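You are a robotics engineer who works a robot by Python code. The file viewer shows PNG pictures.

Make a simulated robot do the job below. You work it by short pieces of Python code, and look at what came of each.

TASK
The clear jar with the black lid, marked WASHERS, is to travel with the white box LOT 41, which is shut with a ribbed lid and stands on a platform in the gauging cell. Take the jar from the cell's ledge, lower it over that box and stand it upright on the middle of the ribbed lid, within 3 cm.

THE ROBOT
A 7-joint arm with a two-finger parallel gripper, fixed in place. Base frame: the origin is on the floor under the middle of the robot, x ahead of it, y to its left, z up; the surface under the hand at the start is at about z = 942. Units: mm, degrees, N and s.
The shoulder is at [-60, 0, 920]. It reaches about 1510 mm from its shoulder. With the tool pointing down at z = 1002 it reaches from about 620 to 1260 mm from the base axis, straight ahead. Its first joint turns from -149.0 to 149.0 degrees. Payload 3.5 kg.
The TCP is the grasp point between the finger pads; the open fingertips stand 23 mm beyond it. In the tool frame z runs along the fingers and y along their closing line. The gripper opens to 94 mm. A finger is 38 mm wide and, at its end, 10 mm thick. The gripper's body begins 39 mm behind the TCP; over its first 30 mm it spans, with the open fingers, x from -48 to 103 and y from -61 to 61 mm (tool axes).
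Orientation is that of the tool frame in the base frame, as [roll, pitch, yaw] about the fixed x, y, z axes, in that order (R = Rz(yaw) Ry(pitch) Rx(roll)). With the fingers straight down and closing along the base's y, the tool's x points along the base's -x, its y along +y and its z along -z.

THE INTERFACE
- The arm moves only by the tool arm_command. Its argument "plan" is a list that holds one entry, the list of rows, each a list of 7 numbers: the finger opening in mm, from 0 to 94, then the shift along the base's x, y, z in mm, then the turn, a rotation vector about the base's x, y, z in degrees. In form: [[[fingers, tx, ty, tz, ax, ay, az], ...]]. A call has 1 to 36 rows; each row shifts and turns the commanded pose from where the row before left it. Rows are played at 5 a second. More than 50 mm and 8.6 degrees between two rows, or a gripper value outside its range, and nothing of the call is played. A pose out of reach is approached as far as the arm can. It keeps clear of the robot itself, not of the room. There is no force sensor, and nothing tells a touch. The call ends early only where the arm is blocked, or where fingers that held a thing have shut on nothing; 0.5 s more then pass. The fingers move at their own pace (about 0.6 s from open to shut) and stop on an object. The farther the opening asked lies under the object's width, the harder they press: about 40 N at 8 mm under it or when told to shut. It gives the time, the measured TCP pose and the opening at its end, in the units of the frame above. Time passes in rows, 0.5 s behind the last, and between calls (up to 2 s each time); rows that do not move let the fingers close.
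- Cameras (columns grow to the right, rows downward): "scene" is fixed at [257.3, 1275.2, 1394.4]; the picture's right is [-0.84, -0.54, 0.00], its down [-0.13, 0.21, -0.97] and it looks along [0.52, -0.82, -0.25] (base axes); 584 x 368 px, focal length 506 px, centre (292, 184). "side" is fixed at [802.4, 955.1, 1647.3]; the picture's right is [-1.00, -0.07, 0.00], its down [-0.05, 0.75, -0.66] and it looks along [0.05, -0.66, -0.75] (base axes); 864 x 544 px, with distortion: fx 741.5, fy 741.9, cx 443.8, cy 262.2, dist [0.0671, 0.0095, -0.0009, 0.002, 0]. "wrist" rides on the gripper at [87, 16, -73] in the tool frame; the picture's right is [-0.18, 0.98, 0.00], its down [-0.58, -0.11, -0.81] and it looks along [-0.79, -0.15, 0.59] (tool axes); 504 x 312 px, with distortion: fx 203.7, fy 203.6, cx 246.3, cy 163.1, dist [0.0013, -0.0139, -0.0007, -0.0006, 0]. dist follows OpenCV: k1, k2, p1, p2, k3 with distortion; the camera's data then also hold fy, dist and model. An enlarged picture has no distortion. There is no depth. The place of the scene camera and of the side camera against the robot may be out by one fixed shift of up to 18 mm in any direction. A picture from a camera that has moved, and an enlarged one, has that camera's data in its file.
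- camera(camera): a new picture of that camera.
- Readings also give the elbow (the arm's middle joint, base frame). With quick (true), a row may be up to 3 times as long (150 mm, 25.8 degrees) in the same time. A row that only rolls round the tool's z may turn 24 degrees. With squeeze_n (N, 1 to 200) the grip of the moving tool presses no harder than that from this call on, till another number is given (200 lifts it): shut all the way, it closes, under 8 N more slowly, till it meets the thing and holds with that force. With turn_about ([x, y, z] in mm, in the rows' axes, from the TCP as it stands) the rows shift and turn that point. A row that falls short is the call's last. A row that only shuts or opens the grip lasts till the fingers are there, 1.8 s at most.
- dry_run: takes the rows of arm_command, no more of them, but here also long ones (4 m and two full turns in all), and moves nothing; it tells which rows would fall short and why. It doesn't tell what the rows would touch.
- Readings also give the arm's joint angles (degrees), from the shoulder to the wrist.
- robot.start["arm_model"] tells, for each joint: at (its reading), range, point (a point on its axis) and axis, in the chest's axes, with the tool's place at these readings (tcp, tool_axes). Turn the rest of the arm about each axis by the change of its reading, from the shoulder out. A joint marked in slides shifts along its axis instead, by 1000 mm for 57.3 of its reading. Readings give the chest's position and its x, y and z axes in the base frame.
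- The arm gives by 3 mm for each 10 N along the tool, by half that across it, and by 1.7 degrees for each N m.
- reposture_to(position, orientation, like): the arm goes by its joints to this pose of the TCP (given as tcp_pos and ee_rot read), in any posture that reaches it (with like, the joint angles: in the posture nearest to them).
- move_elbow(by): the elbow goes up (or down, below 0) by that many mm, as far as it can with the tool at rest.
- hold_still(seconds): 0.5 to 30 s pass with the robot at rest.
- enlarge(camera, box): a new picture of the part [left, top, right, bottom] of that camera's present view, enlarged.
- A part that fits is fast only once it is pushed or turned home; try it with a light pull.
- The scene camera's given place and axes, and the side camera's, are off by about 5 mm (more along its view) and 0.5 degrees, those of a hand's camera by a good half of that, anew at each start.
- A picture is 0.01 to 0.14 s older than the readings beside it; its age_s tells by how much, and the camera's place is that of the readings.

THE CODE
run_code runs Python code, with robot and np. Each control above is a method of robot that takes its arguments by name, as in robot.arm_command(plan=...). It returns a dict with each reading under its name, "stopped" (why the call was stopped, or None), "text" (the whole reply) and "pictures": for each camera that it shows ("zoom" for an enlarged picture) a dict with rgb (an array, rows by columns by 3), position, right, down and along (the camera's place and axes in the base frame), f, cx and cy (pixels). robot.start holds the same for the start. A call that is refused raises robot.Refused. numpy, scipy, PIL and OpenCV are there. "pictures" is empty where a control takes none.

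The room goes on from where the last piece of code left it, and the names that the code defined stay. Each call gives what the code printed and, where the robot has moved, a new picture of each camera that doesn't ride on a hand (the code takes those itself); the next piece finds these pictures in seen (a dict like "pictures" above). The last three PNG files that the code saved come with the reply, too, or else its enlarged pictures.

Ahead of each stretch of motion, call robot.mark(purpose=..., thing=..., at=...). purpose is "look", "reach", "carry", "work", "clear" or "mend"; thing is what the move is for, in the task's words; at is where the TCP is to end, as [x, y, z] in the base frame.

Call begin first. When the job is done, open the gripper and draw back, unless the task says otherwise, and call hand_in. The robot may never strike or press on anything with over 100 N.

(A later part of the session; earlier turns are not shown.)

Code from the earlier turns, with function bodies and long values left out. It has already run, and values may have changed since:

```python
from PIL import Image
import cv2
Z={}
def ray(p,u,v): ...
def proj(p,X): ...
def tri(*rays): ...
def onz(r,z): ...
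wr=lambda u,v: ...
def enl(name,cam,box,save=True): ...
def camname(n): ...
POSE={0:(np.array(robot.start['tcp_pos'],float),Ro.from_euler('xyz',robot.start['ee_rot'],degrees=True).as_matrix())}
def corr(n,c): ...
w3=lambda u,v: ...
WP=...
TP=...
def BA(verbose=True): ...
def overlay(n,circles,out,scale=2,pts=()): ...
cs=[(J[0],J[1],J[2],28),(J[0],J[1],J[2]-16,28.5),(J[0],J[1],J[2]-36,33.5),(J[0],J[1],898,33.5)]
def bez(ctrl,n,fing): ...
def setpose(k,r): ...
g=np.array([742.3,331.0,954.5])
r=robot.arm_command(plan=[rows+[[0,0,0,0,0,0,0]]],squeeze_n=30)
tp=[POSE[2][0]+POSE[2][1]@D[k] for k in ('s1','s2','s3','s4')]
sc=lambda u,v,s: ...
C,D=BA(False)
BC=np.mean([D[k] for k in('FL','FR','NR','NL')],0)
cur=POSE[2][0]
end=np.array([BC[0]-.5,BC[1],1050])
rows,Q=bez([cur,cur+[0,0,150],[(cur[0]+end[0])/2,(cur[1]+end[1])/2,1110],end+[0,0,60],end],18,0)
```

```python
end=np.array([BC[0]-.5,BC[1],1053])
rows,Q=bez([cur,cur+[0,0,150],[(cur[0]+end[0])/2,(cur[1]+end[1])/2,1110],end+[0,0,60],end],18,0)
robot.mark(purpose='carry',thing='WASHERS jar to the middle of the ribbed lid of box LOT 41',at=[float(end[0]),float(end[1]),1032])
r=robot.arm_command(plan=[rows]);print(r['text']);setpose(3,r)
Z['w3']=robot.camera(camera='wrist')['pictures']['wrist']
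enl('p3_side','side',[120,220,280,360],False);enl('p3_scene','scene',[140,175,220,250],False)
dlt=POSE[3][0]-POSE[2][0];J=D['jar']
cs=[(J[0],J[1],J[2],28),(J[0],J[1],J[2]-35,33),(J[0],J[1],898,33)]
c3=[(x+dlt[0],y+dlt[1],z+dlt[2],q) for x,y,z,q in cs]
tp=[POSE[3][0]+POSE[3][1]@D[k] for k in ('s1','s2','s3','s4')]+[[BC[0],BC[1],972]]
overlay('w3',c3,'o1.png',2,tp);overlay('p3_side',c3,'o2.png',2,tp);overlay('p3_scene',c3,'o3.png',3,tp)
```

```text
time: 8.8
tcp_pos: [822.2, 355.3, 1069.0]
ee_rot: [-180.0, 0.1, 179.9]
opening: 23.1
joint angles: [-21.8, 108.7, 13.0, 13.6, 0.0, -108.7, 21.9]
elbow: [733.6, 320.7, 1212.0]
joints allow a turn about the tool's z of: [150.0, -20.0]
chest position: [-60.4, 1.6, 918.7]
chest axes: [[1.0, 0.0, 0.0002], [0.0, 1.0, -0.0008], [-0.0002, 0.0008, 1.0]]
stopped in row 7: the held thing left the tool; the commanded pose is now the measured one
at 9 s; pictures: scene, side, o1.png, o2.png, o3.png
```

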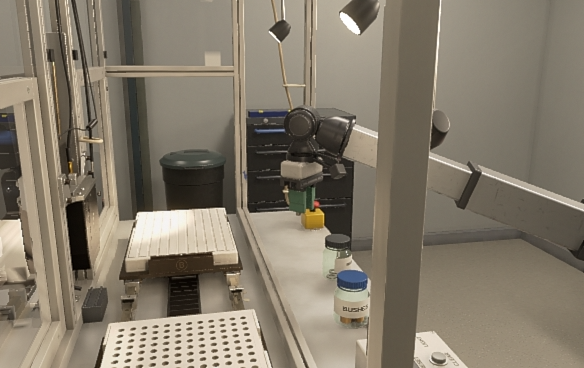

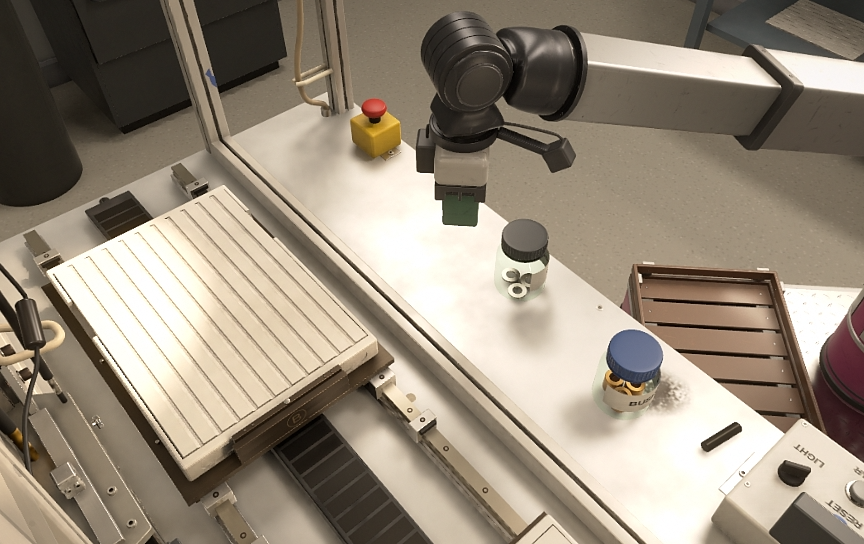

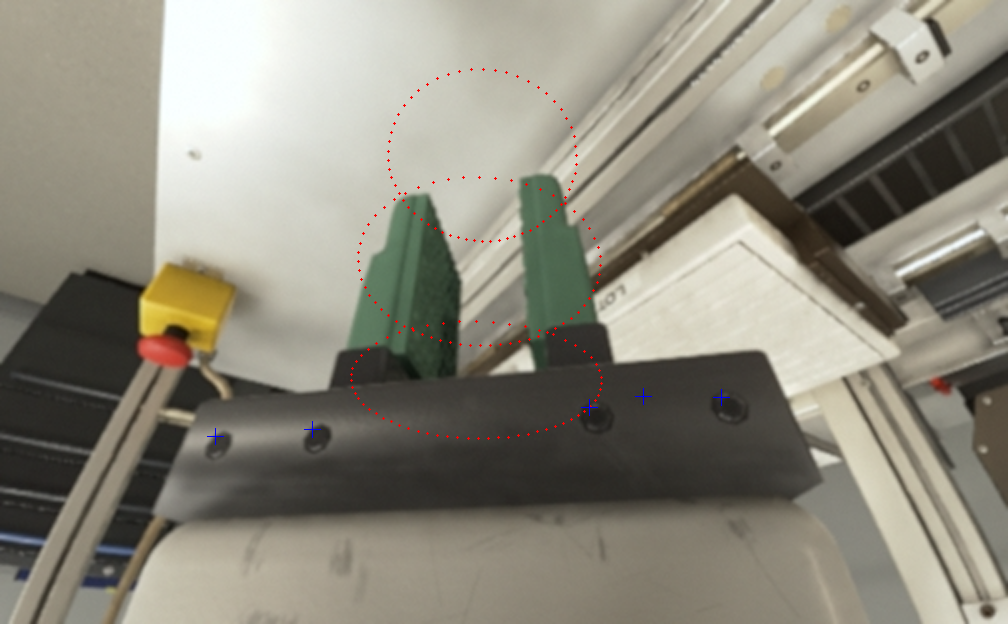

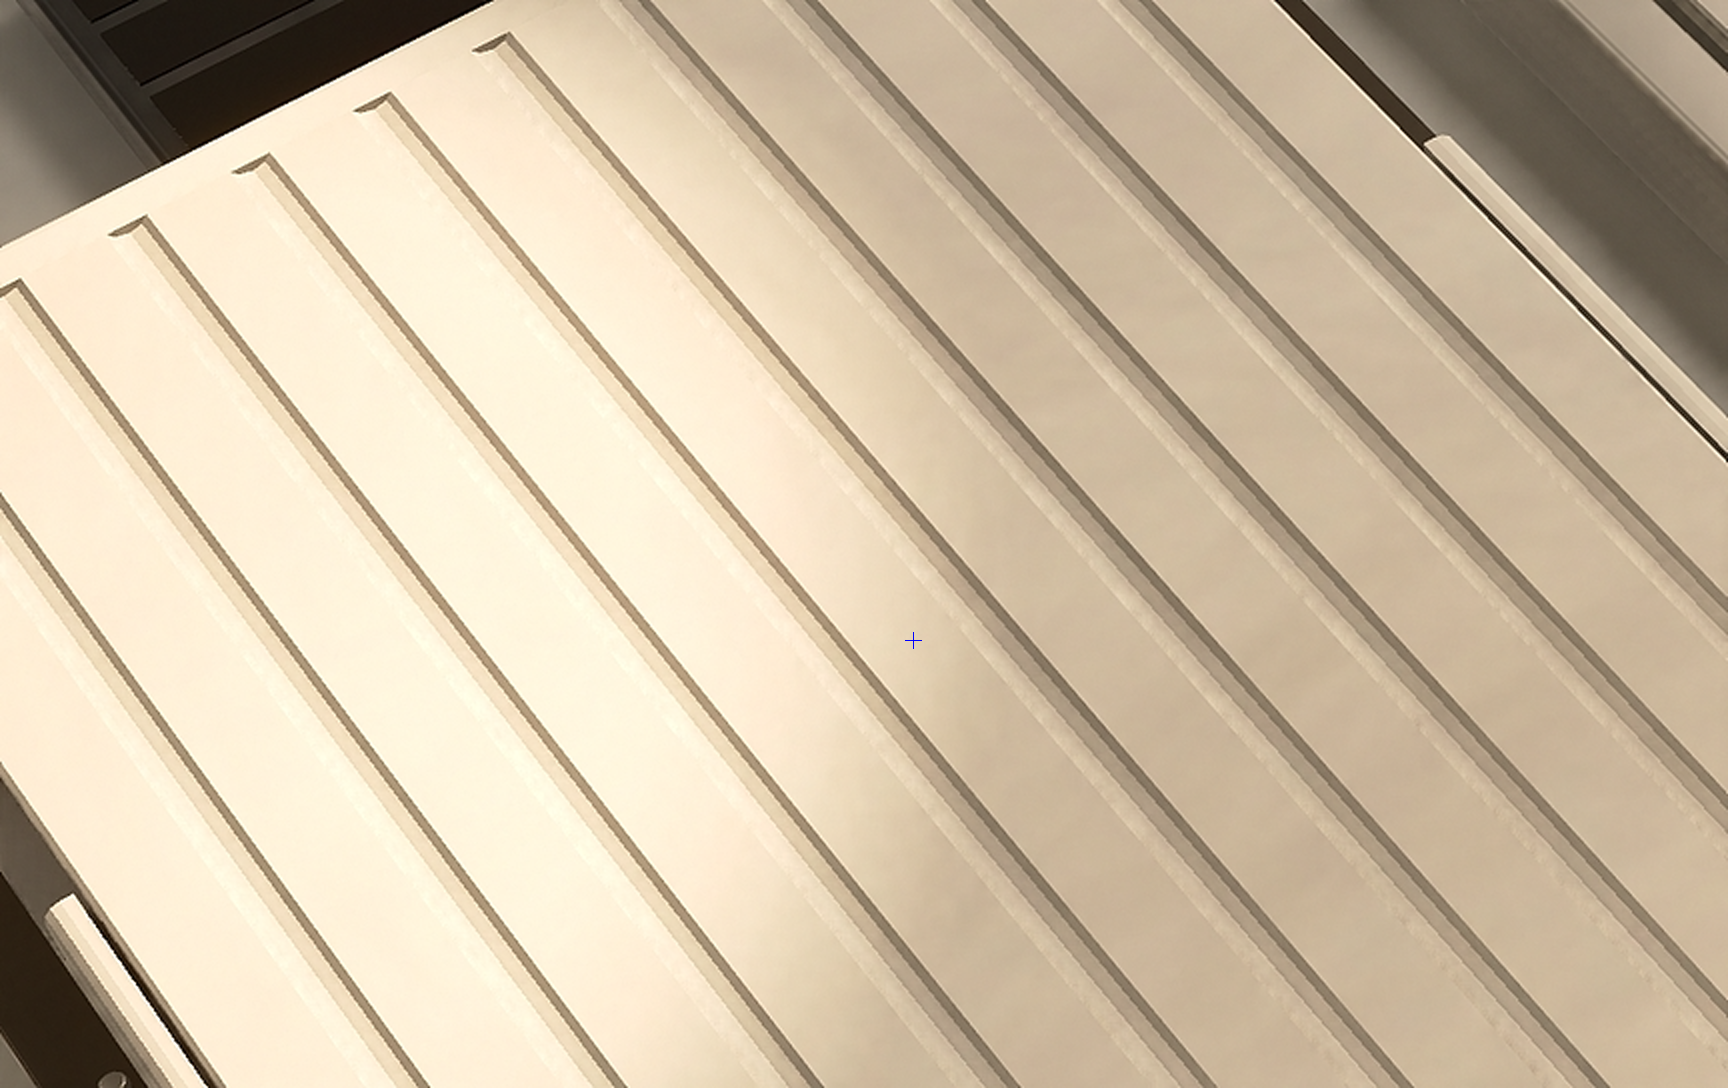

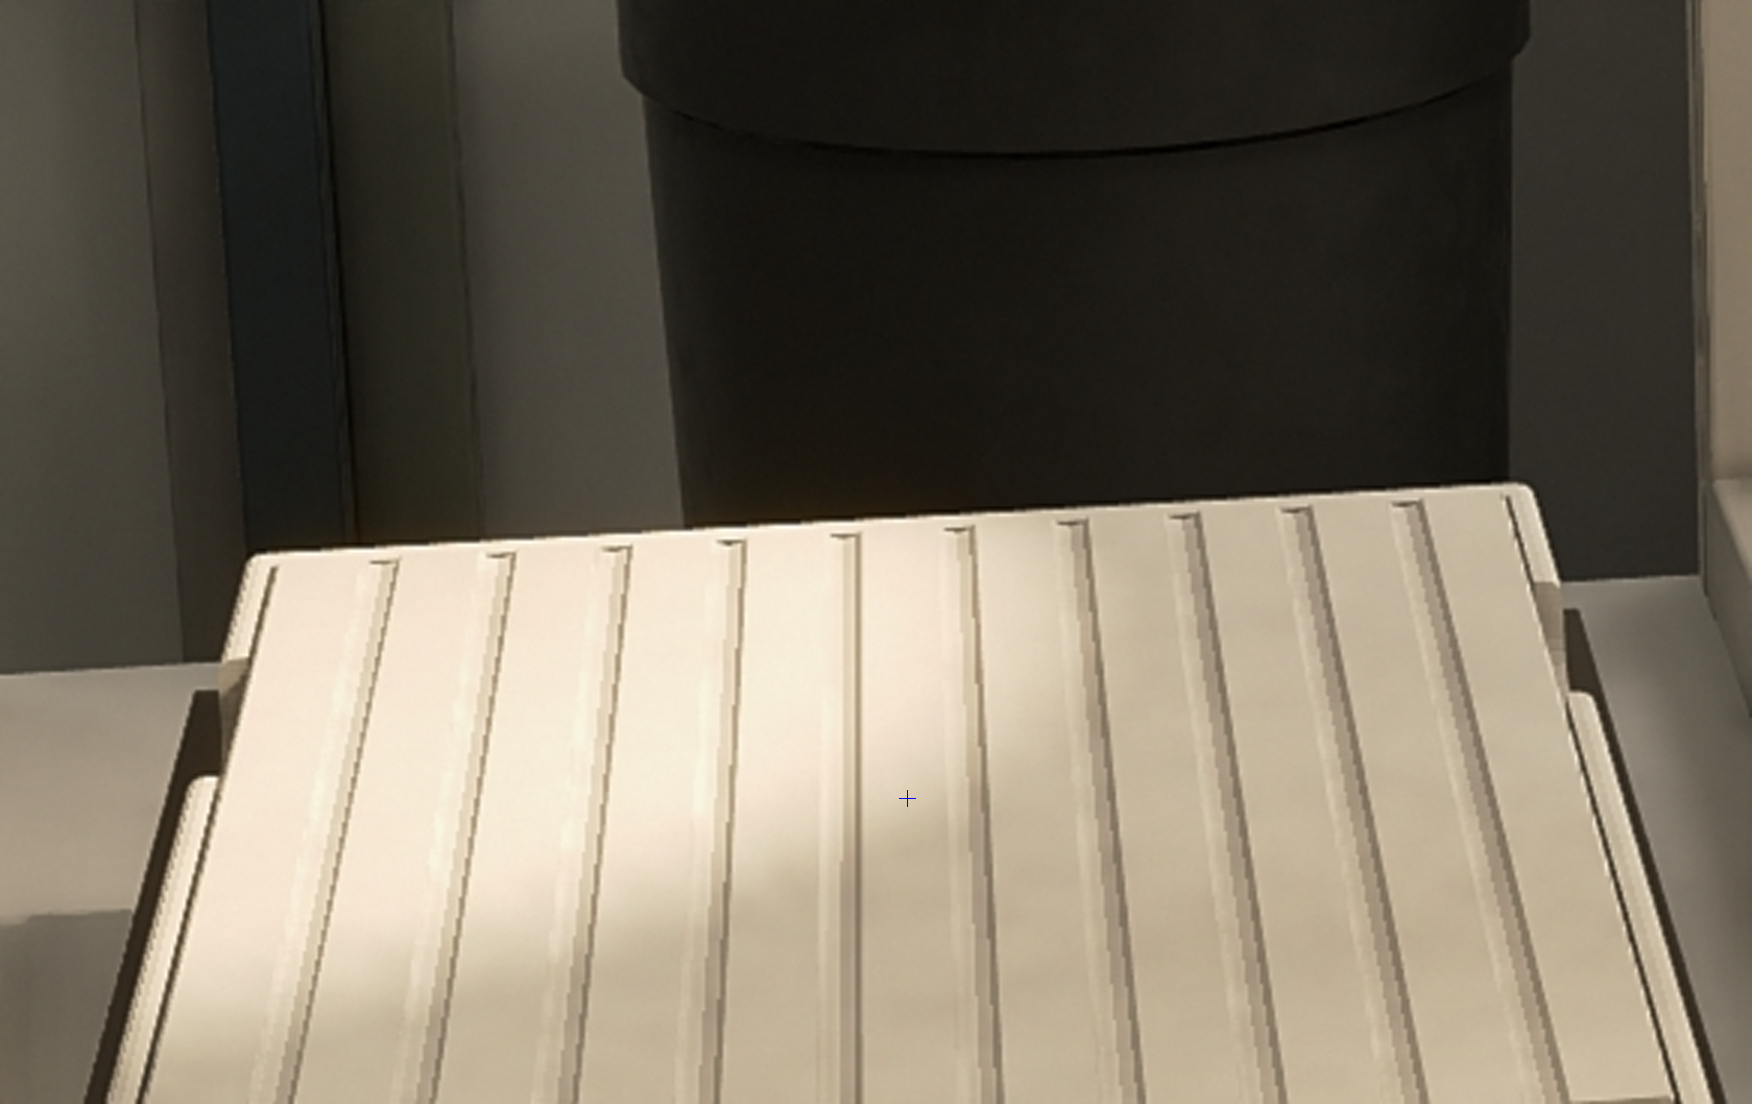

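```python
q=robot.camera(camera='wrist');print({k:v for k,v in q.items() if k!='pictures'})
Z['w3b']=q['pictures']['wrist']
Image.fromarray(Z['w3b']['rgb']).resize((1512,936),Image.LANCZOS).save('o1.png')
enl('jar2_side','side',[470,205,590,315],False)
enl('jar2_scene','scene',[305,225,375,290],False)
overlay('jar2_side',cs,'o2.png');overlay('jar2_scene',cs,'o3.png',3)
```

```text
{'stopped': None, 'text': 'taken', 'taken': ''}
at 9 s; pictures: o1.png, o2.png, o3.png
```

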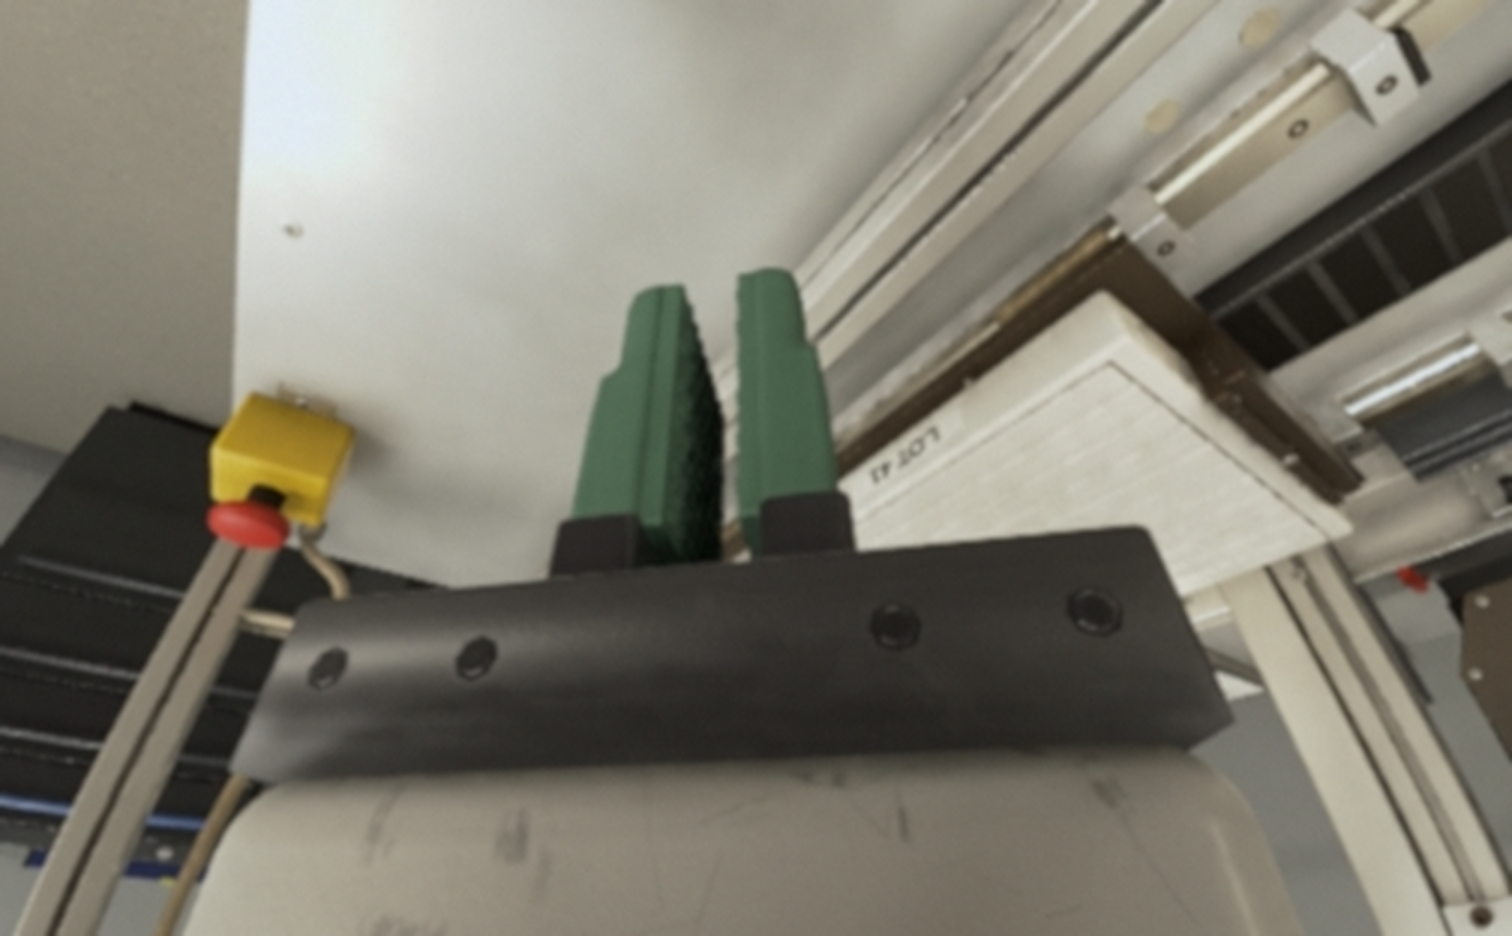

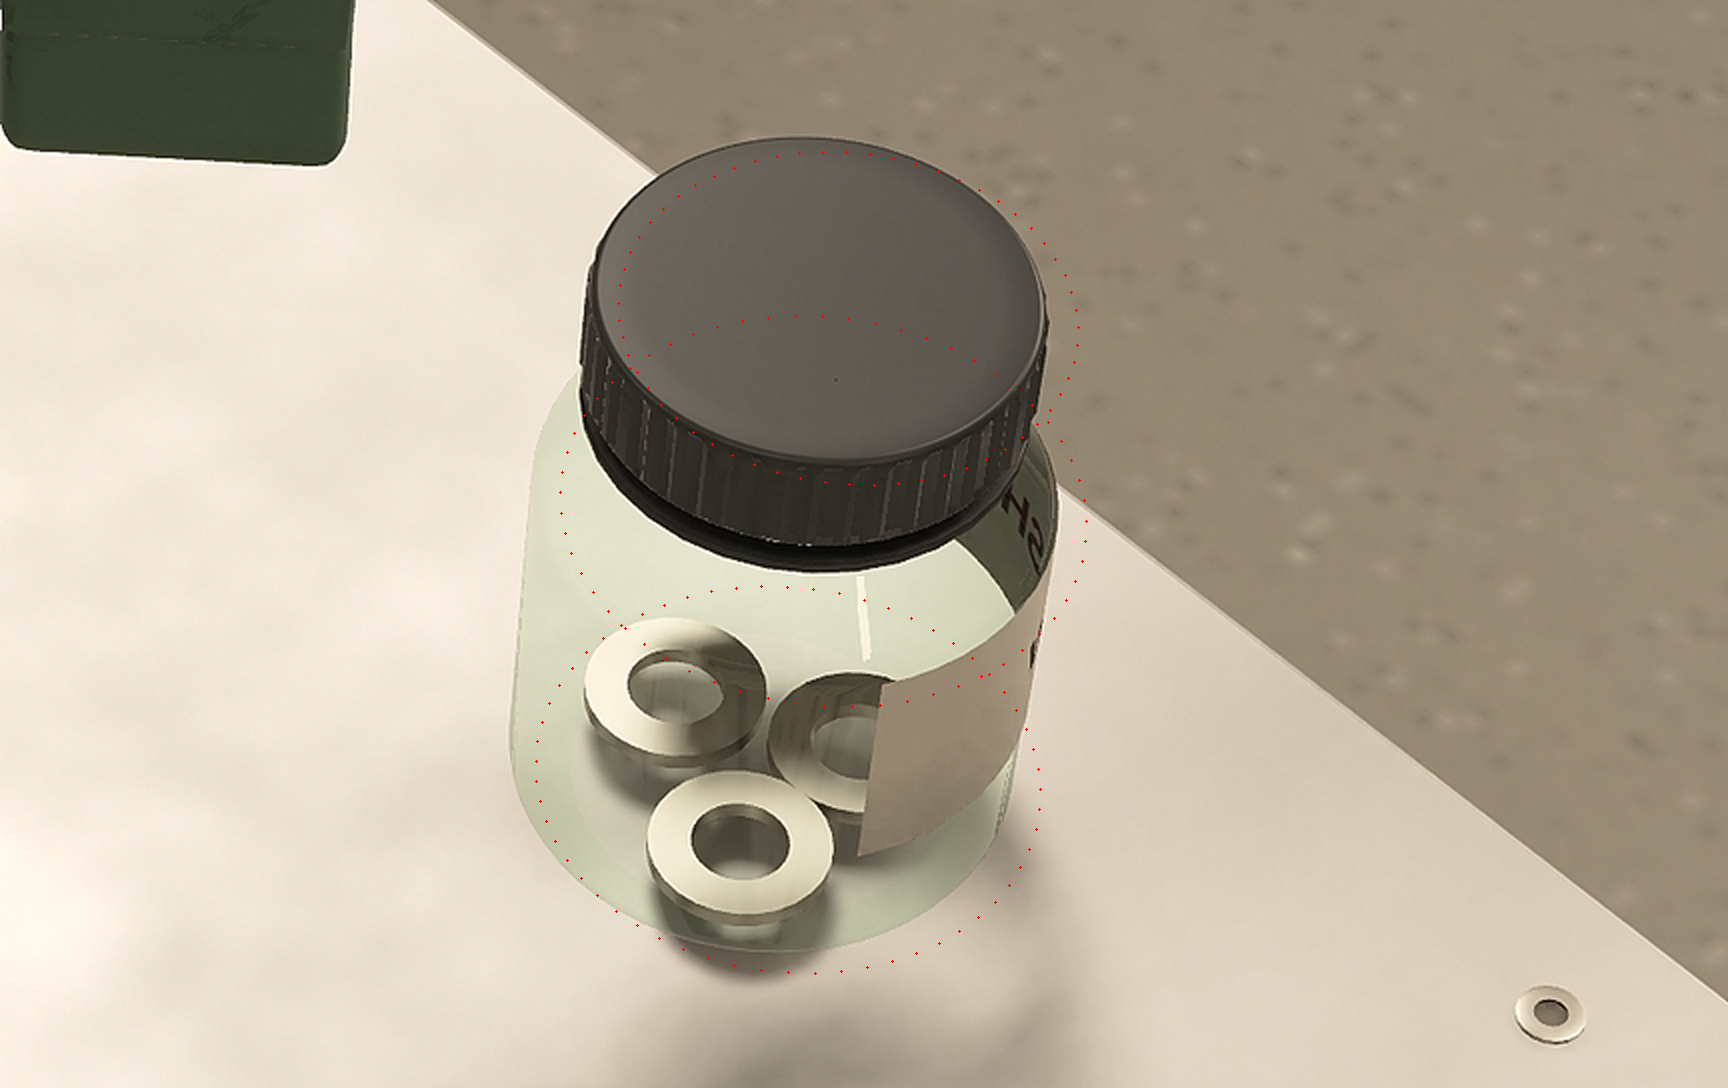

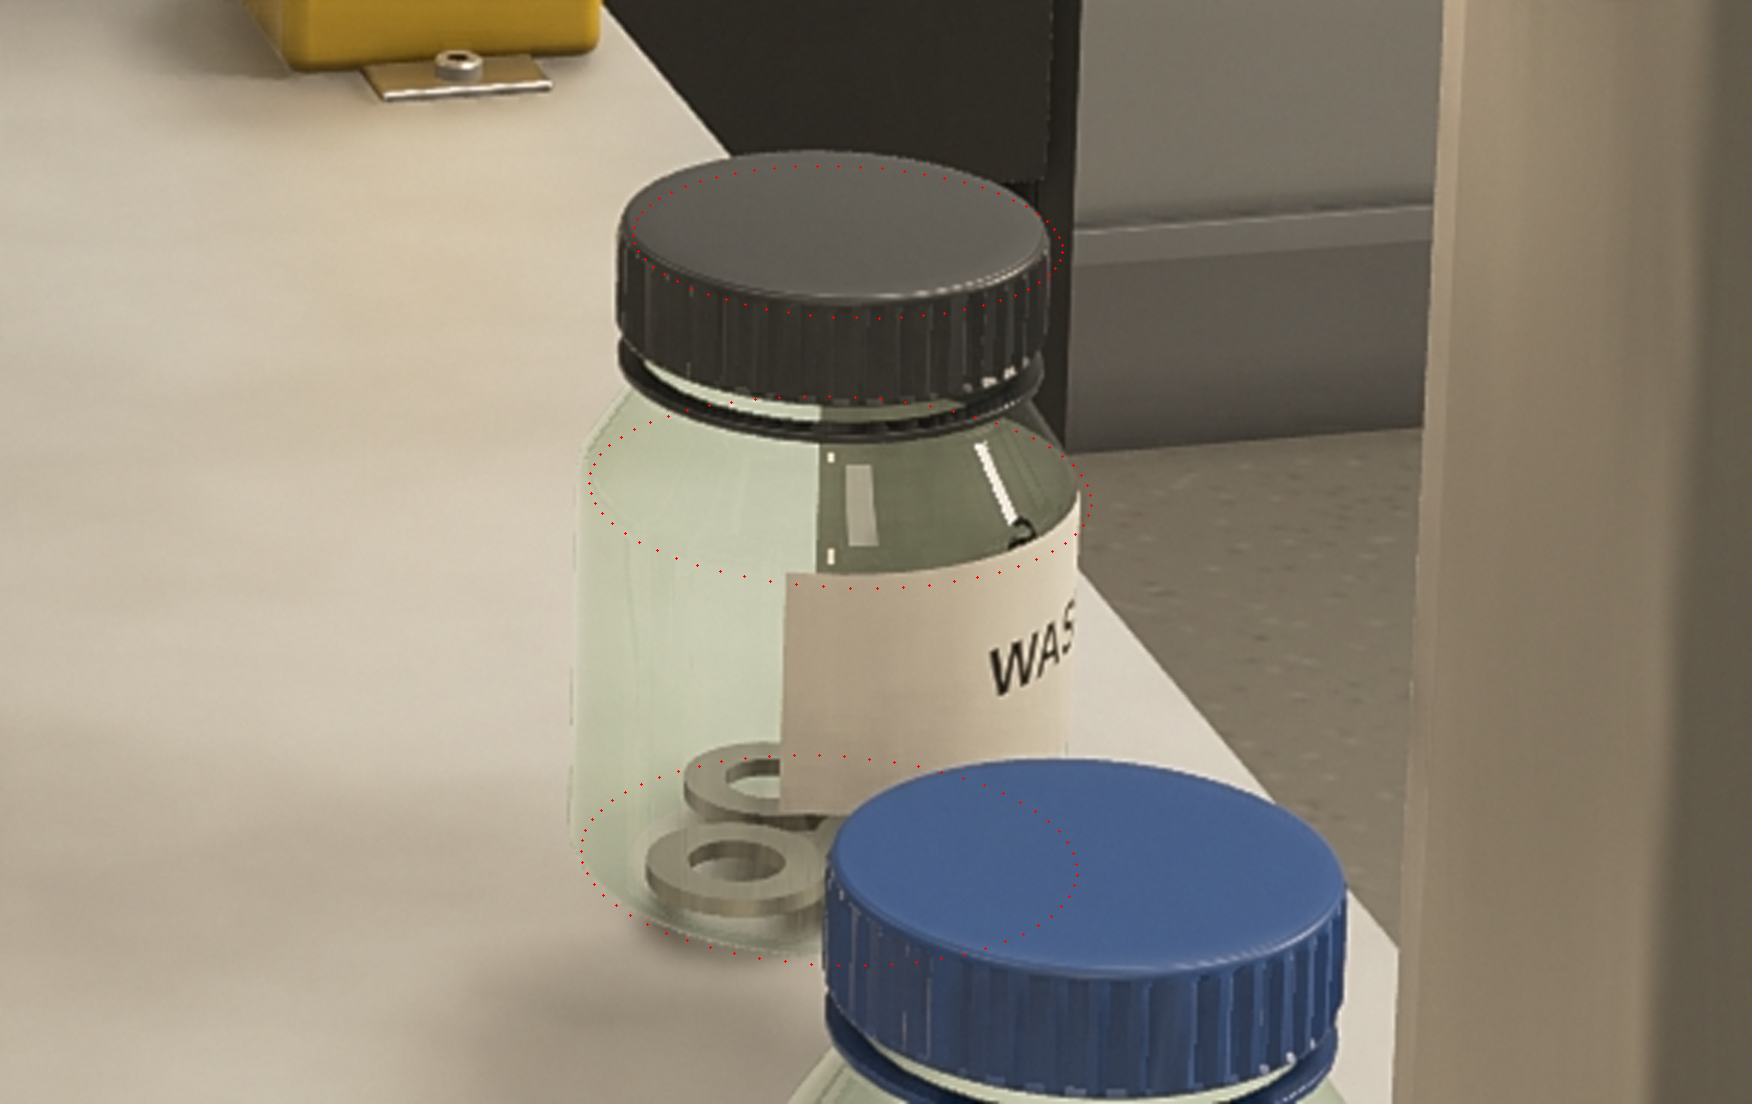

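```python
J2,e=tri(ray(corr('jar2_side',C),*sc(820,298,2)),ray(corr('jar2_scene',C),*sc(834,225,3)));print(J2,e)
cur=POSE[3][0]
g=np.array([J2[0],J2[1],953.0])
rows,Q=bez([cur,[g[0],g[1],1075],[g[0],g[1],1060],[g[0],g[1],1040],g],14,94)
print(Q)
off=np.linalg.norm(Q[:,:2]-g[:2],axis=1)
assert np.linalg.norm(J2-D['jar'])<8 and off[Q[:,2]<1015].max()<3 and Q[7,2]>1030
robot.mark(purpose='mend',thing='clear jar with the black lid, marked WASHERS',at=[float(v) for v in g])
r=robot.arm_command(plan=[rows+[[50,0,0,0,0,0,0]]],squeeze_n=200)
print(r['text']);setpose(4,r)
Z['w4']=robot.camera(camera='wrist')['pictures']['wrist']
enl('p4_scene','scene',[300,205,380,290],False)
cs=[(J2[0],J2[1],J2[2],28),(J2[0],J2[1],J2[2]-35,33),(J2[0],J2[1],898,33)]
overlay('w4',cs,'o1.png',2);overlay('p4_scene',cs,'o3.png',2)
```

```text
[745.08 328.06 986.21] [0.10949068767609911, 0.1094906876759779]
[[ 822.2   355.3  1069.  ]
 [ 819.69  354.41 1069.19]
 [ 812.66  351.93 1069.65]
 [ 801.85  348.11 1070.11]
 [ 788.01  343.22 1070.07]
 [ 772.    337.57 1068.38]
 [ 755.9   331.88 1061.31]
 [ 747.52  328.93 1044.4 ]
 [ 745.6   328.25 1025.05]
 [ 745.18  328.1  1006.37]
 [ 745.09  328.07  989.29]
 [ 745.08  328.06  974.62]
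 [ 745.08  328.06  963.14]
 [ 745.08  328.06  955.67]
 [ 745.08  328.06  953.  ]]
time: 12.8
tcp_pos: [747.2, 328.6, 954.3]
ee_rot: [-179.7, 0.1, 179.9]
opening: 64.7
joint angles: [-22.2, 103.3, 9.9, 10.5, -0.2, -103.4, 22.2]
elbow: [654.8, 297.1, 1104.6]
joints allow a turn about the tool's z of: [150.0, -190.0]
chest position: [-60.5, 1.6, 918.7]
chest axes: [[1.0, 0.0, 0.0002], [0.0, 1.0, -0.0007], [-0.0002, 0.0007, 1.0]]
at 13 s; pictures: scene, side, o1.png, o3.png
```

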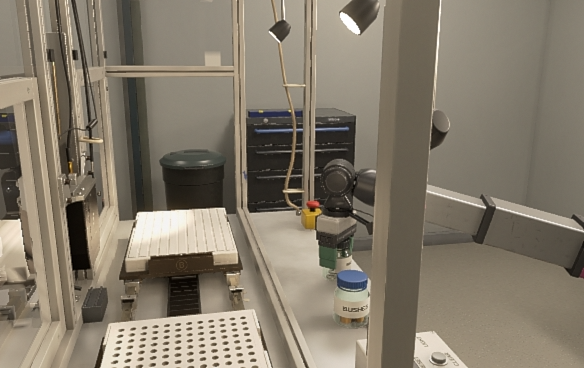

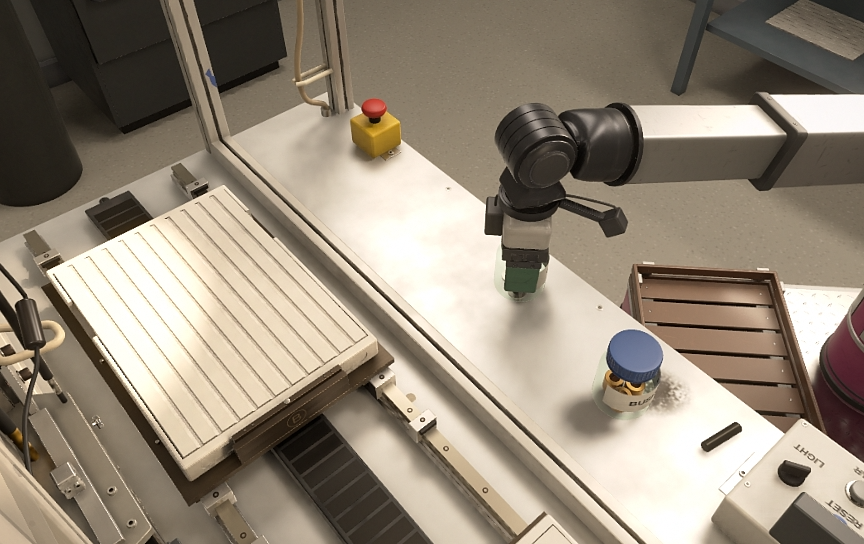

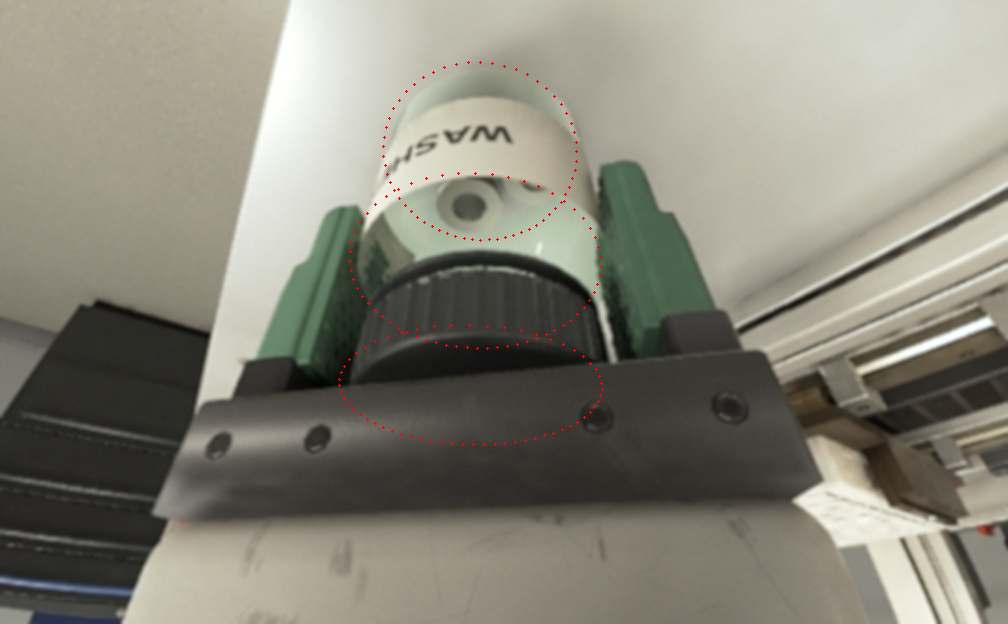

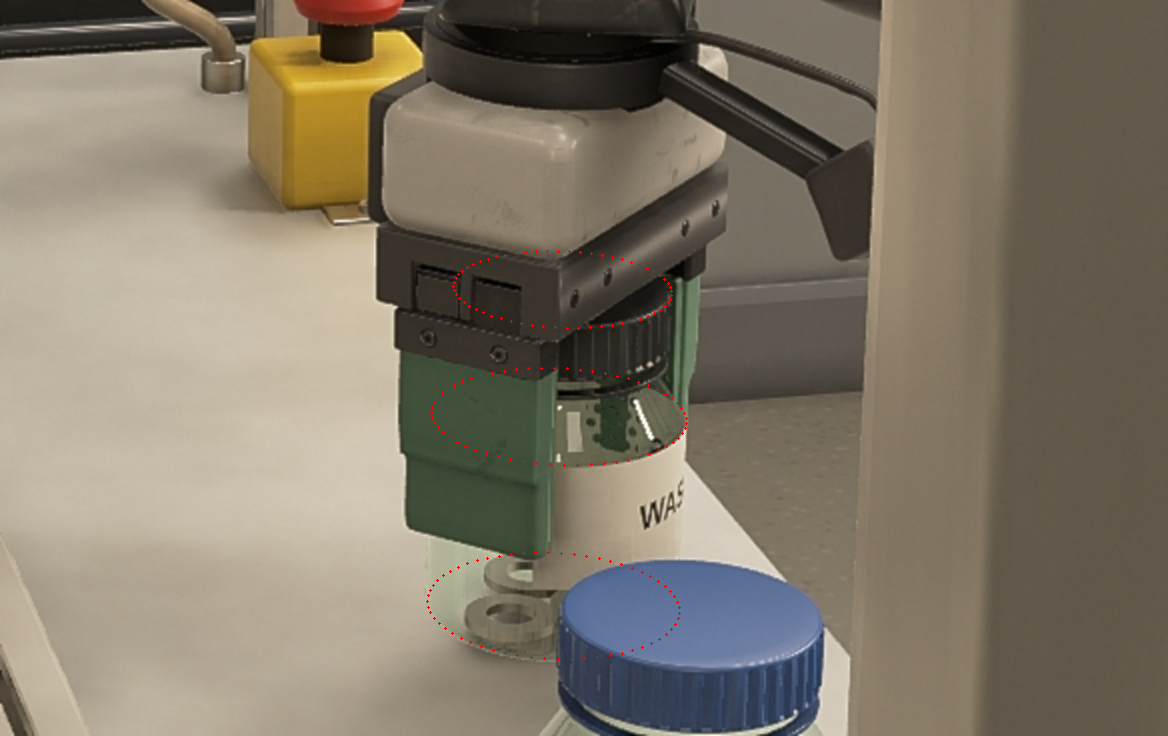

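```python
robot.mark(purpose='carry',thing='WASHERS jar to the middle of the ribbed lid of box LOT 41',at=[float(BC[0]+1.5),float(BC[1]),1031])
r=robot.arm_command(plan=[[[50,0,0,dz,0,0,0] for dz in (3,6,8,8)]]);print(r['text']);setpose(5,r)
Z['w5']=robot.camera(camera='wrist')['pictures']['wrist']
enl('p5_scene','scene',[300,205,380,290],False)
def pair(a,b,out):
    im=np.hstack([Z[a]['rgb'][10:210,110:390],Z[b]['rgb'][10:210,110:390]])
    Image.fromarray(im).resize((1680,600),Image.LANCZOS).save(out)
    A=cv2.cvtColor(Z[a]['rgb'],cv2.COLOR_RGB2GRAY);B=cv2.cvtColor(Z[b]['rgb'],cv2.COLOR_RGB2GRAY)
    for nm,(x0,y0,x1,y1) in {'label':(200,55,265,85),'lid':(195,118,290,175)}.items():
        m=cv2.matchTemplate(B[y0-15:y1+15,x0-15:x1+15],A[y0:y1,x0:x1],cv2.TM_CCOEFF_NORMED)
        _,v,_,l=cv2.minMaxLoc(m);print(nm,'shift px',np.array(l)-15,round(v,2))
pair('w4','w5','o1.png');overlay('p5_scene',cs,'o3.png',2)
```

```text
time: 13.9
tcp_pos: [745.2, 328.9, 978.8]
ee_rot: [-179.8, 0.0, 179.9]
opening: 64.8
joint angles: [-22.1, 104.9, 10.0, 10.6, -0.2, -104.9, 22.2]
elbow: [655.6, 293.6, 1125.2]
joints allow a turn about the tool's z of: [150.0, -190.0]
chest position: [-60.5, 1.6, 918.7]
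chest axes: [[1.0, 0.0, 0.0002], [0.0, 1.0, -0.0008], [-0.0002, 0.0008, 1.0]]
label shift px [0 0] 0.99
lid shift px [0 0] 1.0
at 14 s; pictures: scene, side, o1.png, o3.png
```

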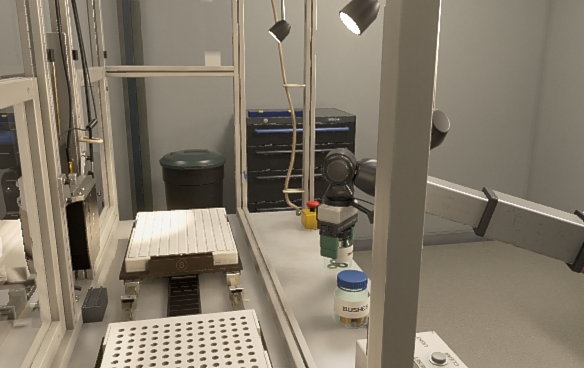

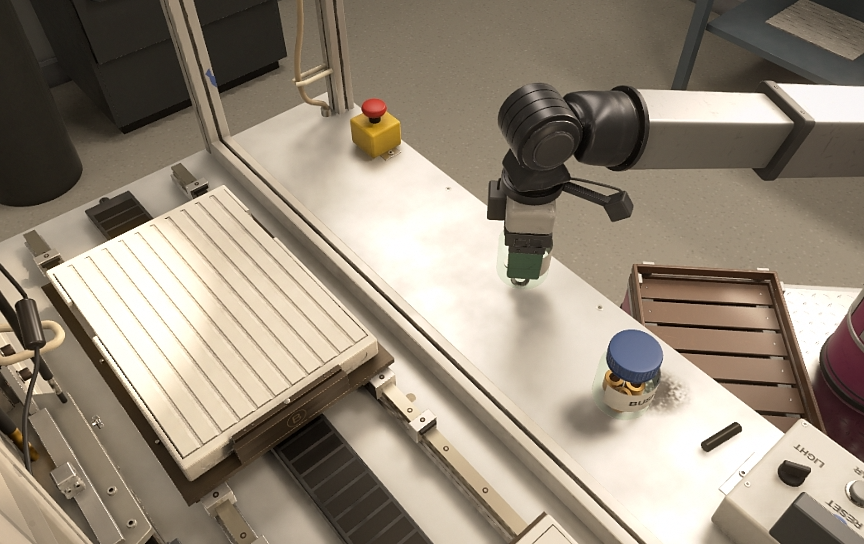

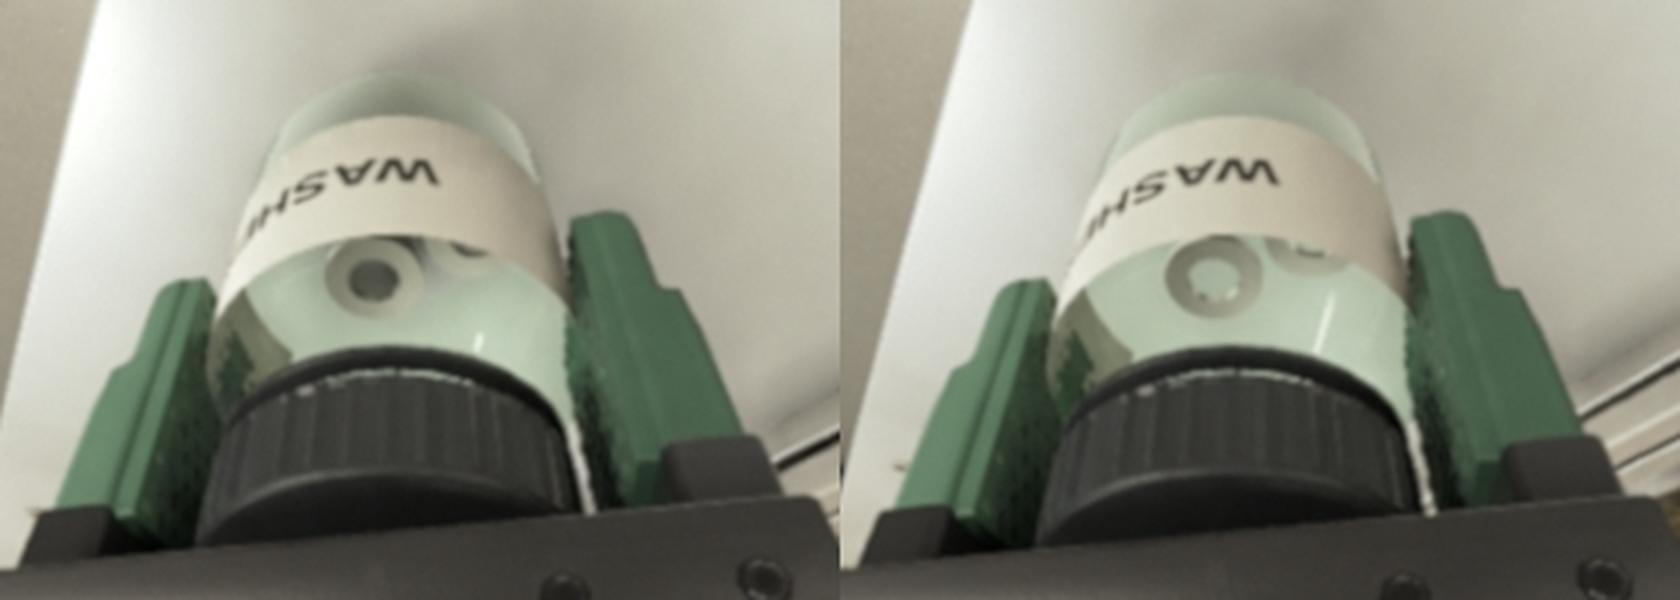

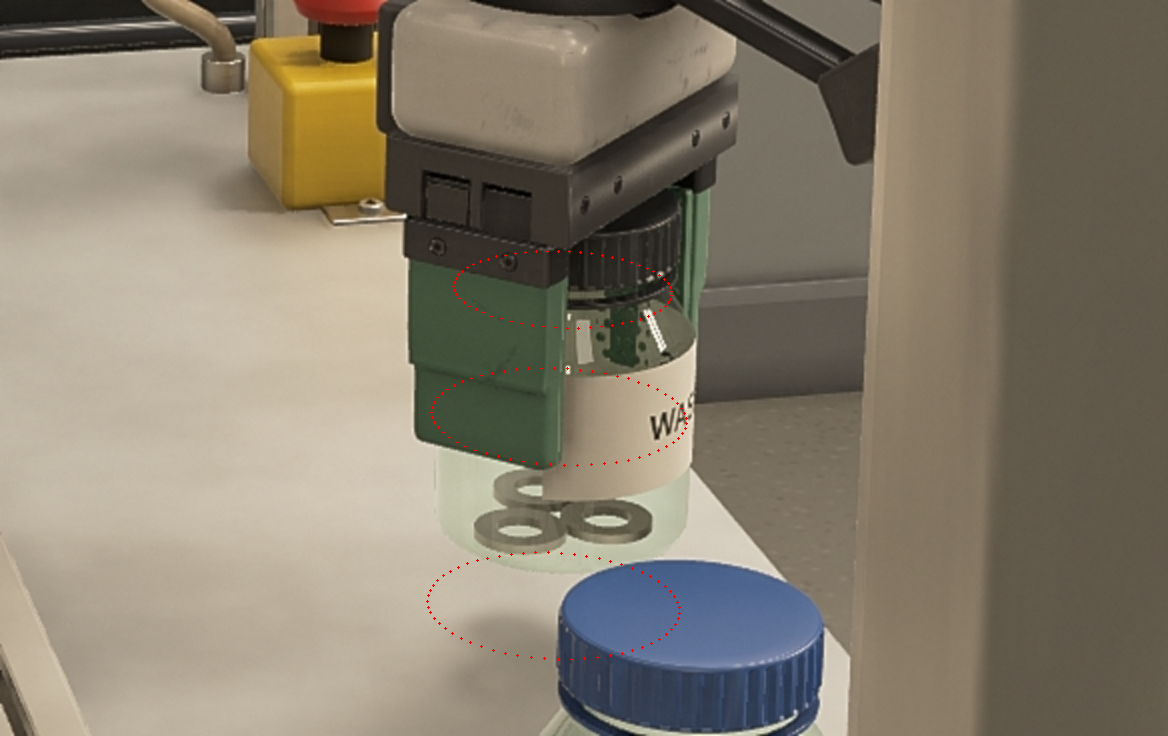

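```python
cur=POSE[5][0]
end=np.array([BC[0]+1.2,BC[1],1051])
rows,Q=bez([cur,cur+[0,0,110],[(cur[0]+end[0])/2,(cur[1]+end[1])/2,1085],end+[0,0,45],end],19,50)
# jar base must clear the box's top wherever it is over the platform
assert (Q[(Q[:,:2]@[.707,.707])>920,2]-60).min()>985
r=robot.arm_command(plan=[rows]);print(r['text']);setpose(6,r)
Z['w6']=robot.camera(camera='wrist')['pictures']['wrist']
enl('p6_side','side',[120,220,280,360],False);enl('p6_scene','scene',[140,175,220,250],False)
dlt=POSE[6][0]-POSE[4][0]
c3=[(x+dlt[0],y+dlt[1],z+dlt[2],q) for x,y,z,q in cs]
tp=[POSE[6][0]+POSE[6][1]@D[k] for k in ('s1','s2','s3','s4')]+[[BC[0],BC[1],972]]
pair('w4','w6','o1.png');overlay('p6_side',c3,'o2.png',2,tp);overlay('p6_scene',c3,'o3.png',3,tp)
```

```text
time: 18.5
tcp_pos: [1106.9, 447.1, 1050.0]
ee_rot: [-179.8, 0.0, 179.9]
opening: 64.8
joint angles: [-20.9, 103.7, 21.1, 21.6, -0.2, -103.7, 20.9]
elbow: [1015.5, 409.7, 1204.7]
joints allow a turn about the tool's z of: [150.0, -190.0]
chest position: [-60.2, 1.8, 918.7]
chest axes: [[1.0, 0.0, -0.0001], [0.0, 1.0, -0.001], [0.0001, 0.001, 1.0]]
label shift px [0 0] 0.93
lid shift px [0 0] 0.94
at 19 s; pictures: scene, side, o1.png, o2.png, o3.png
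```

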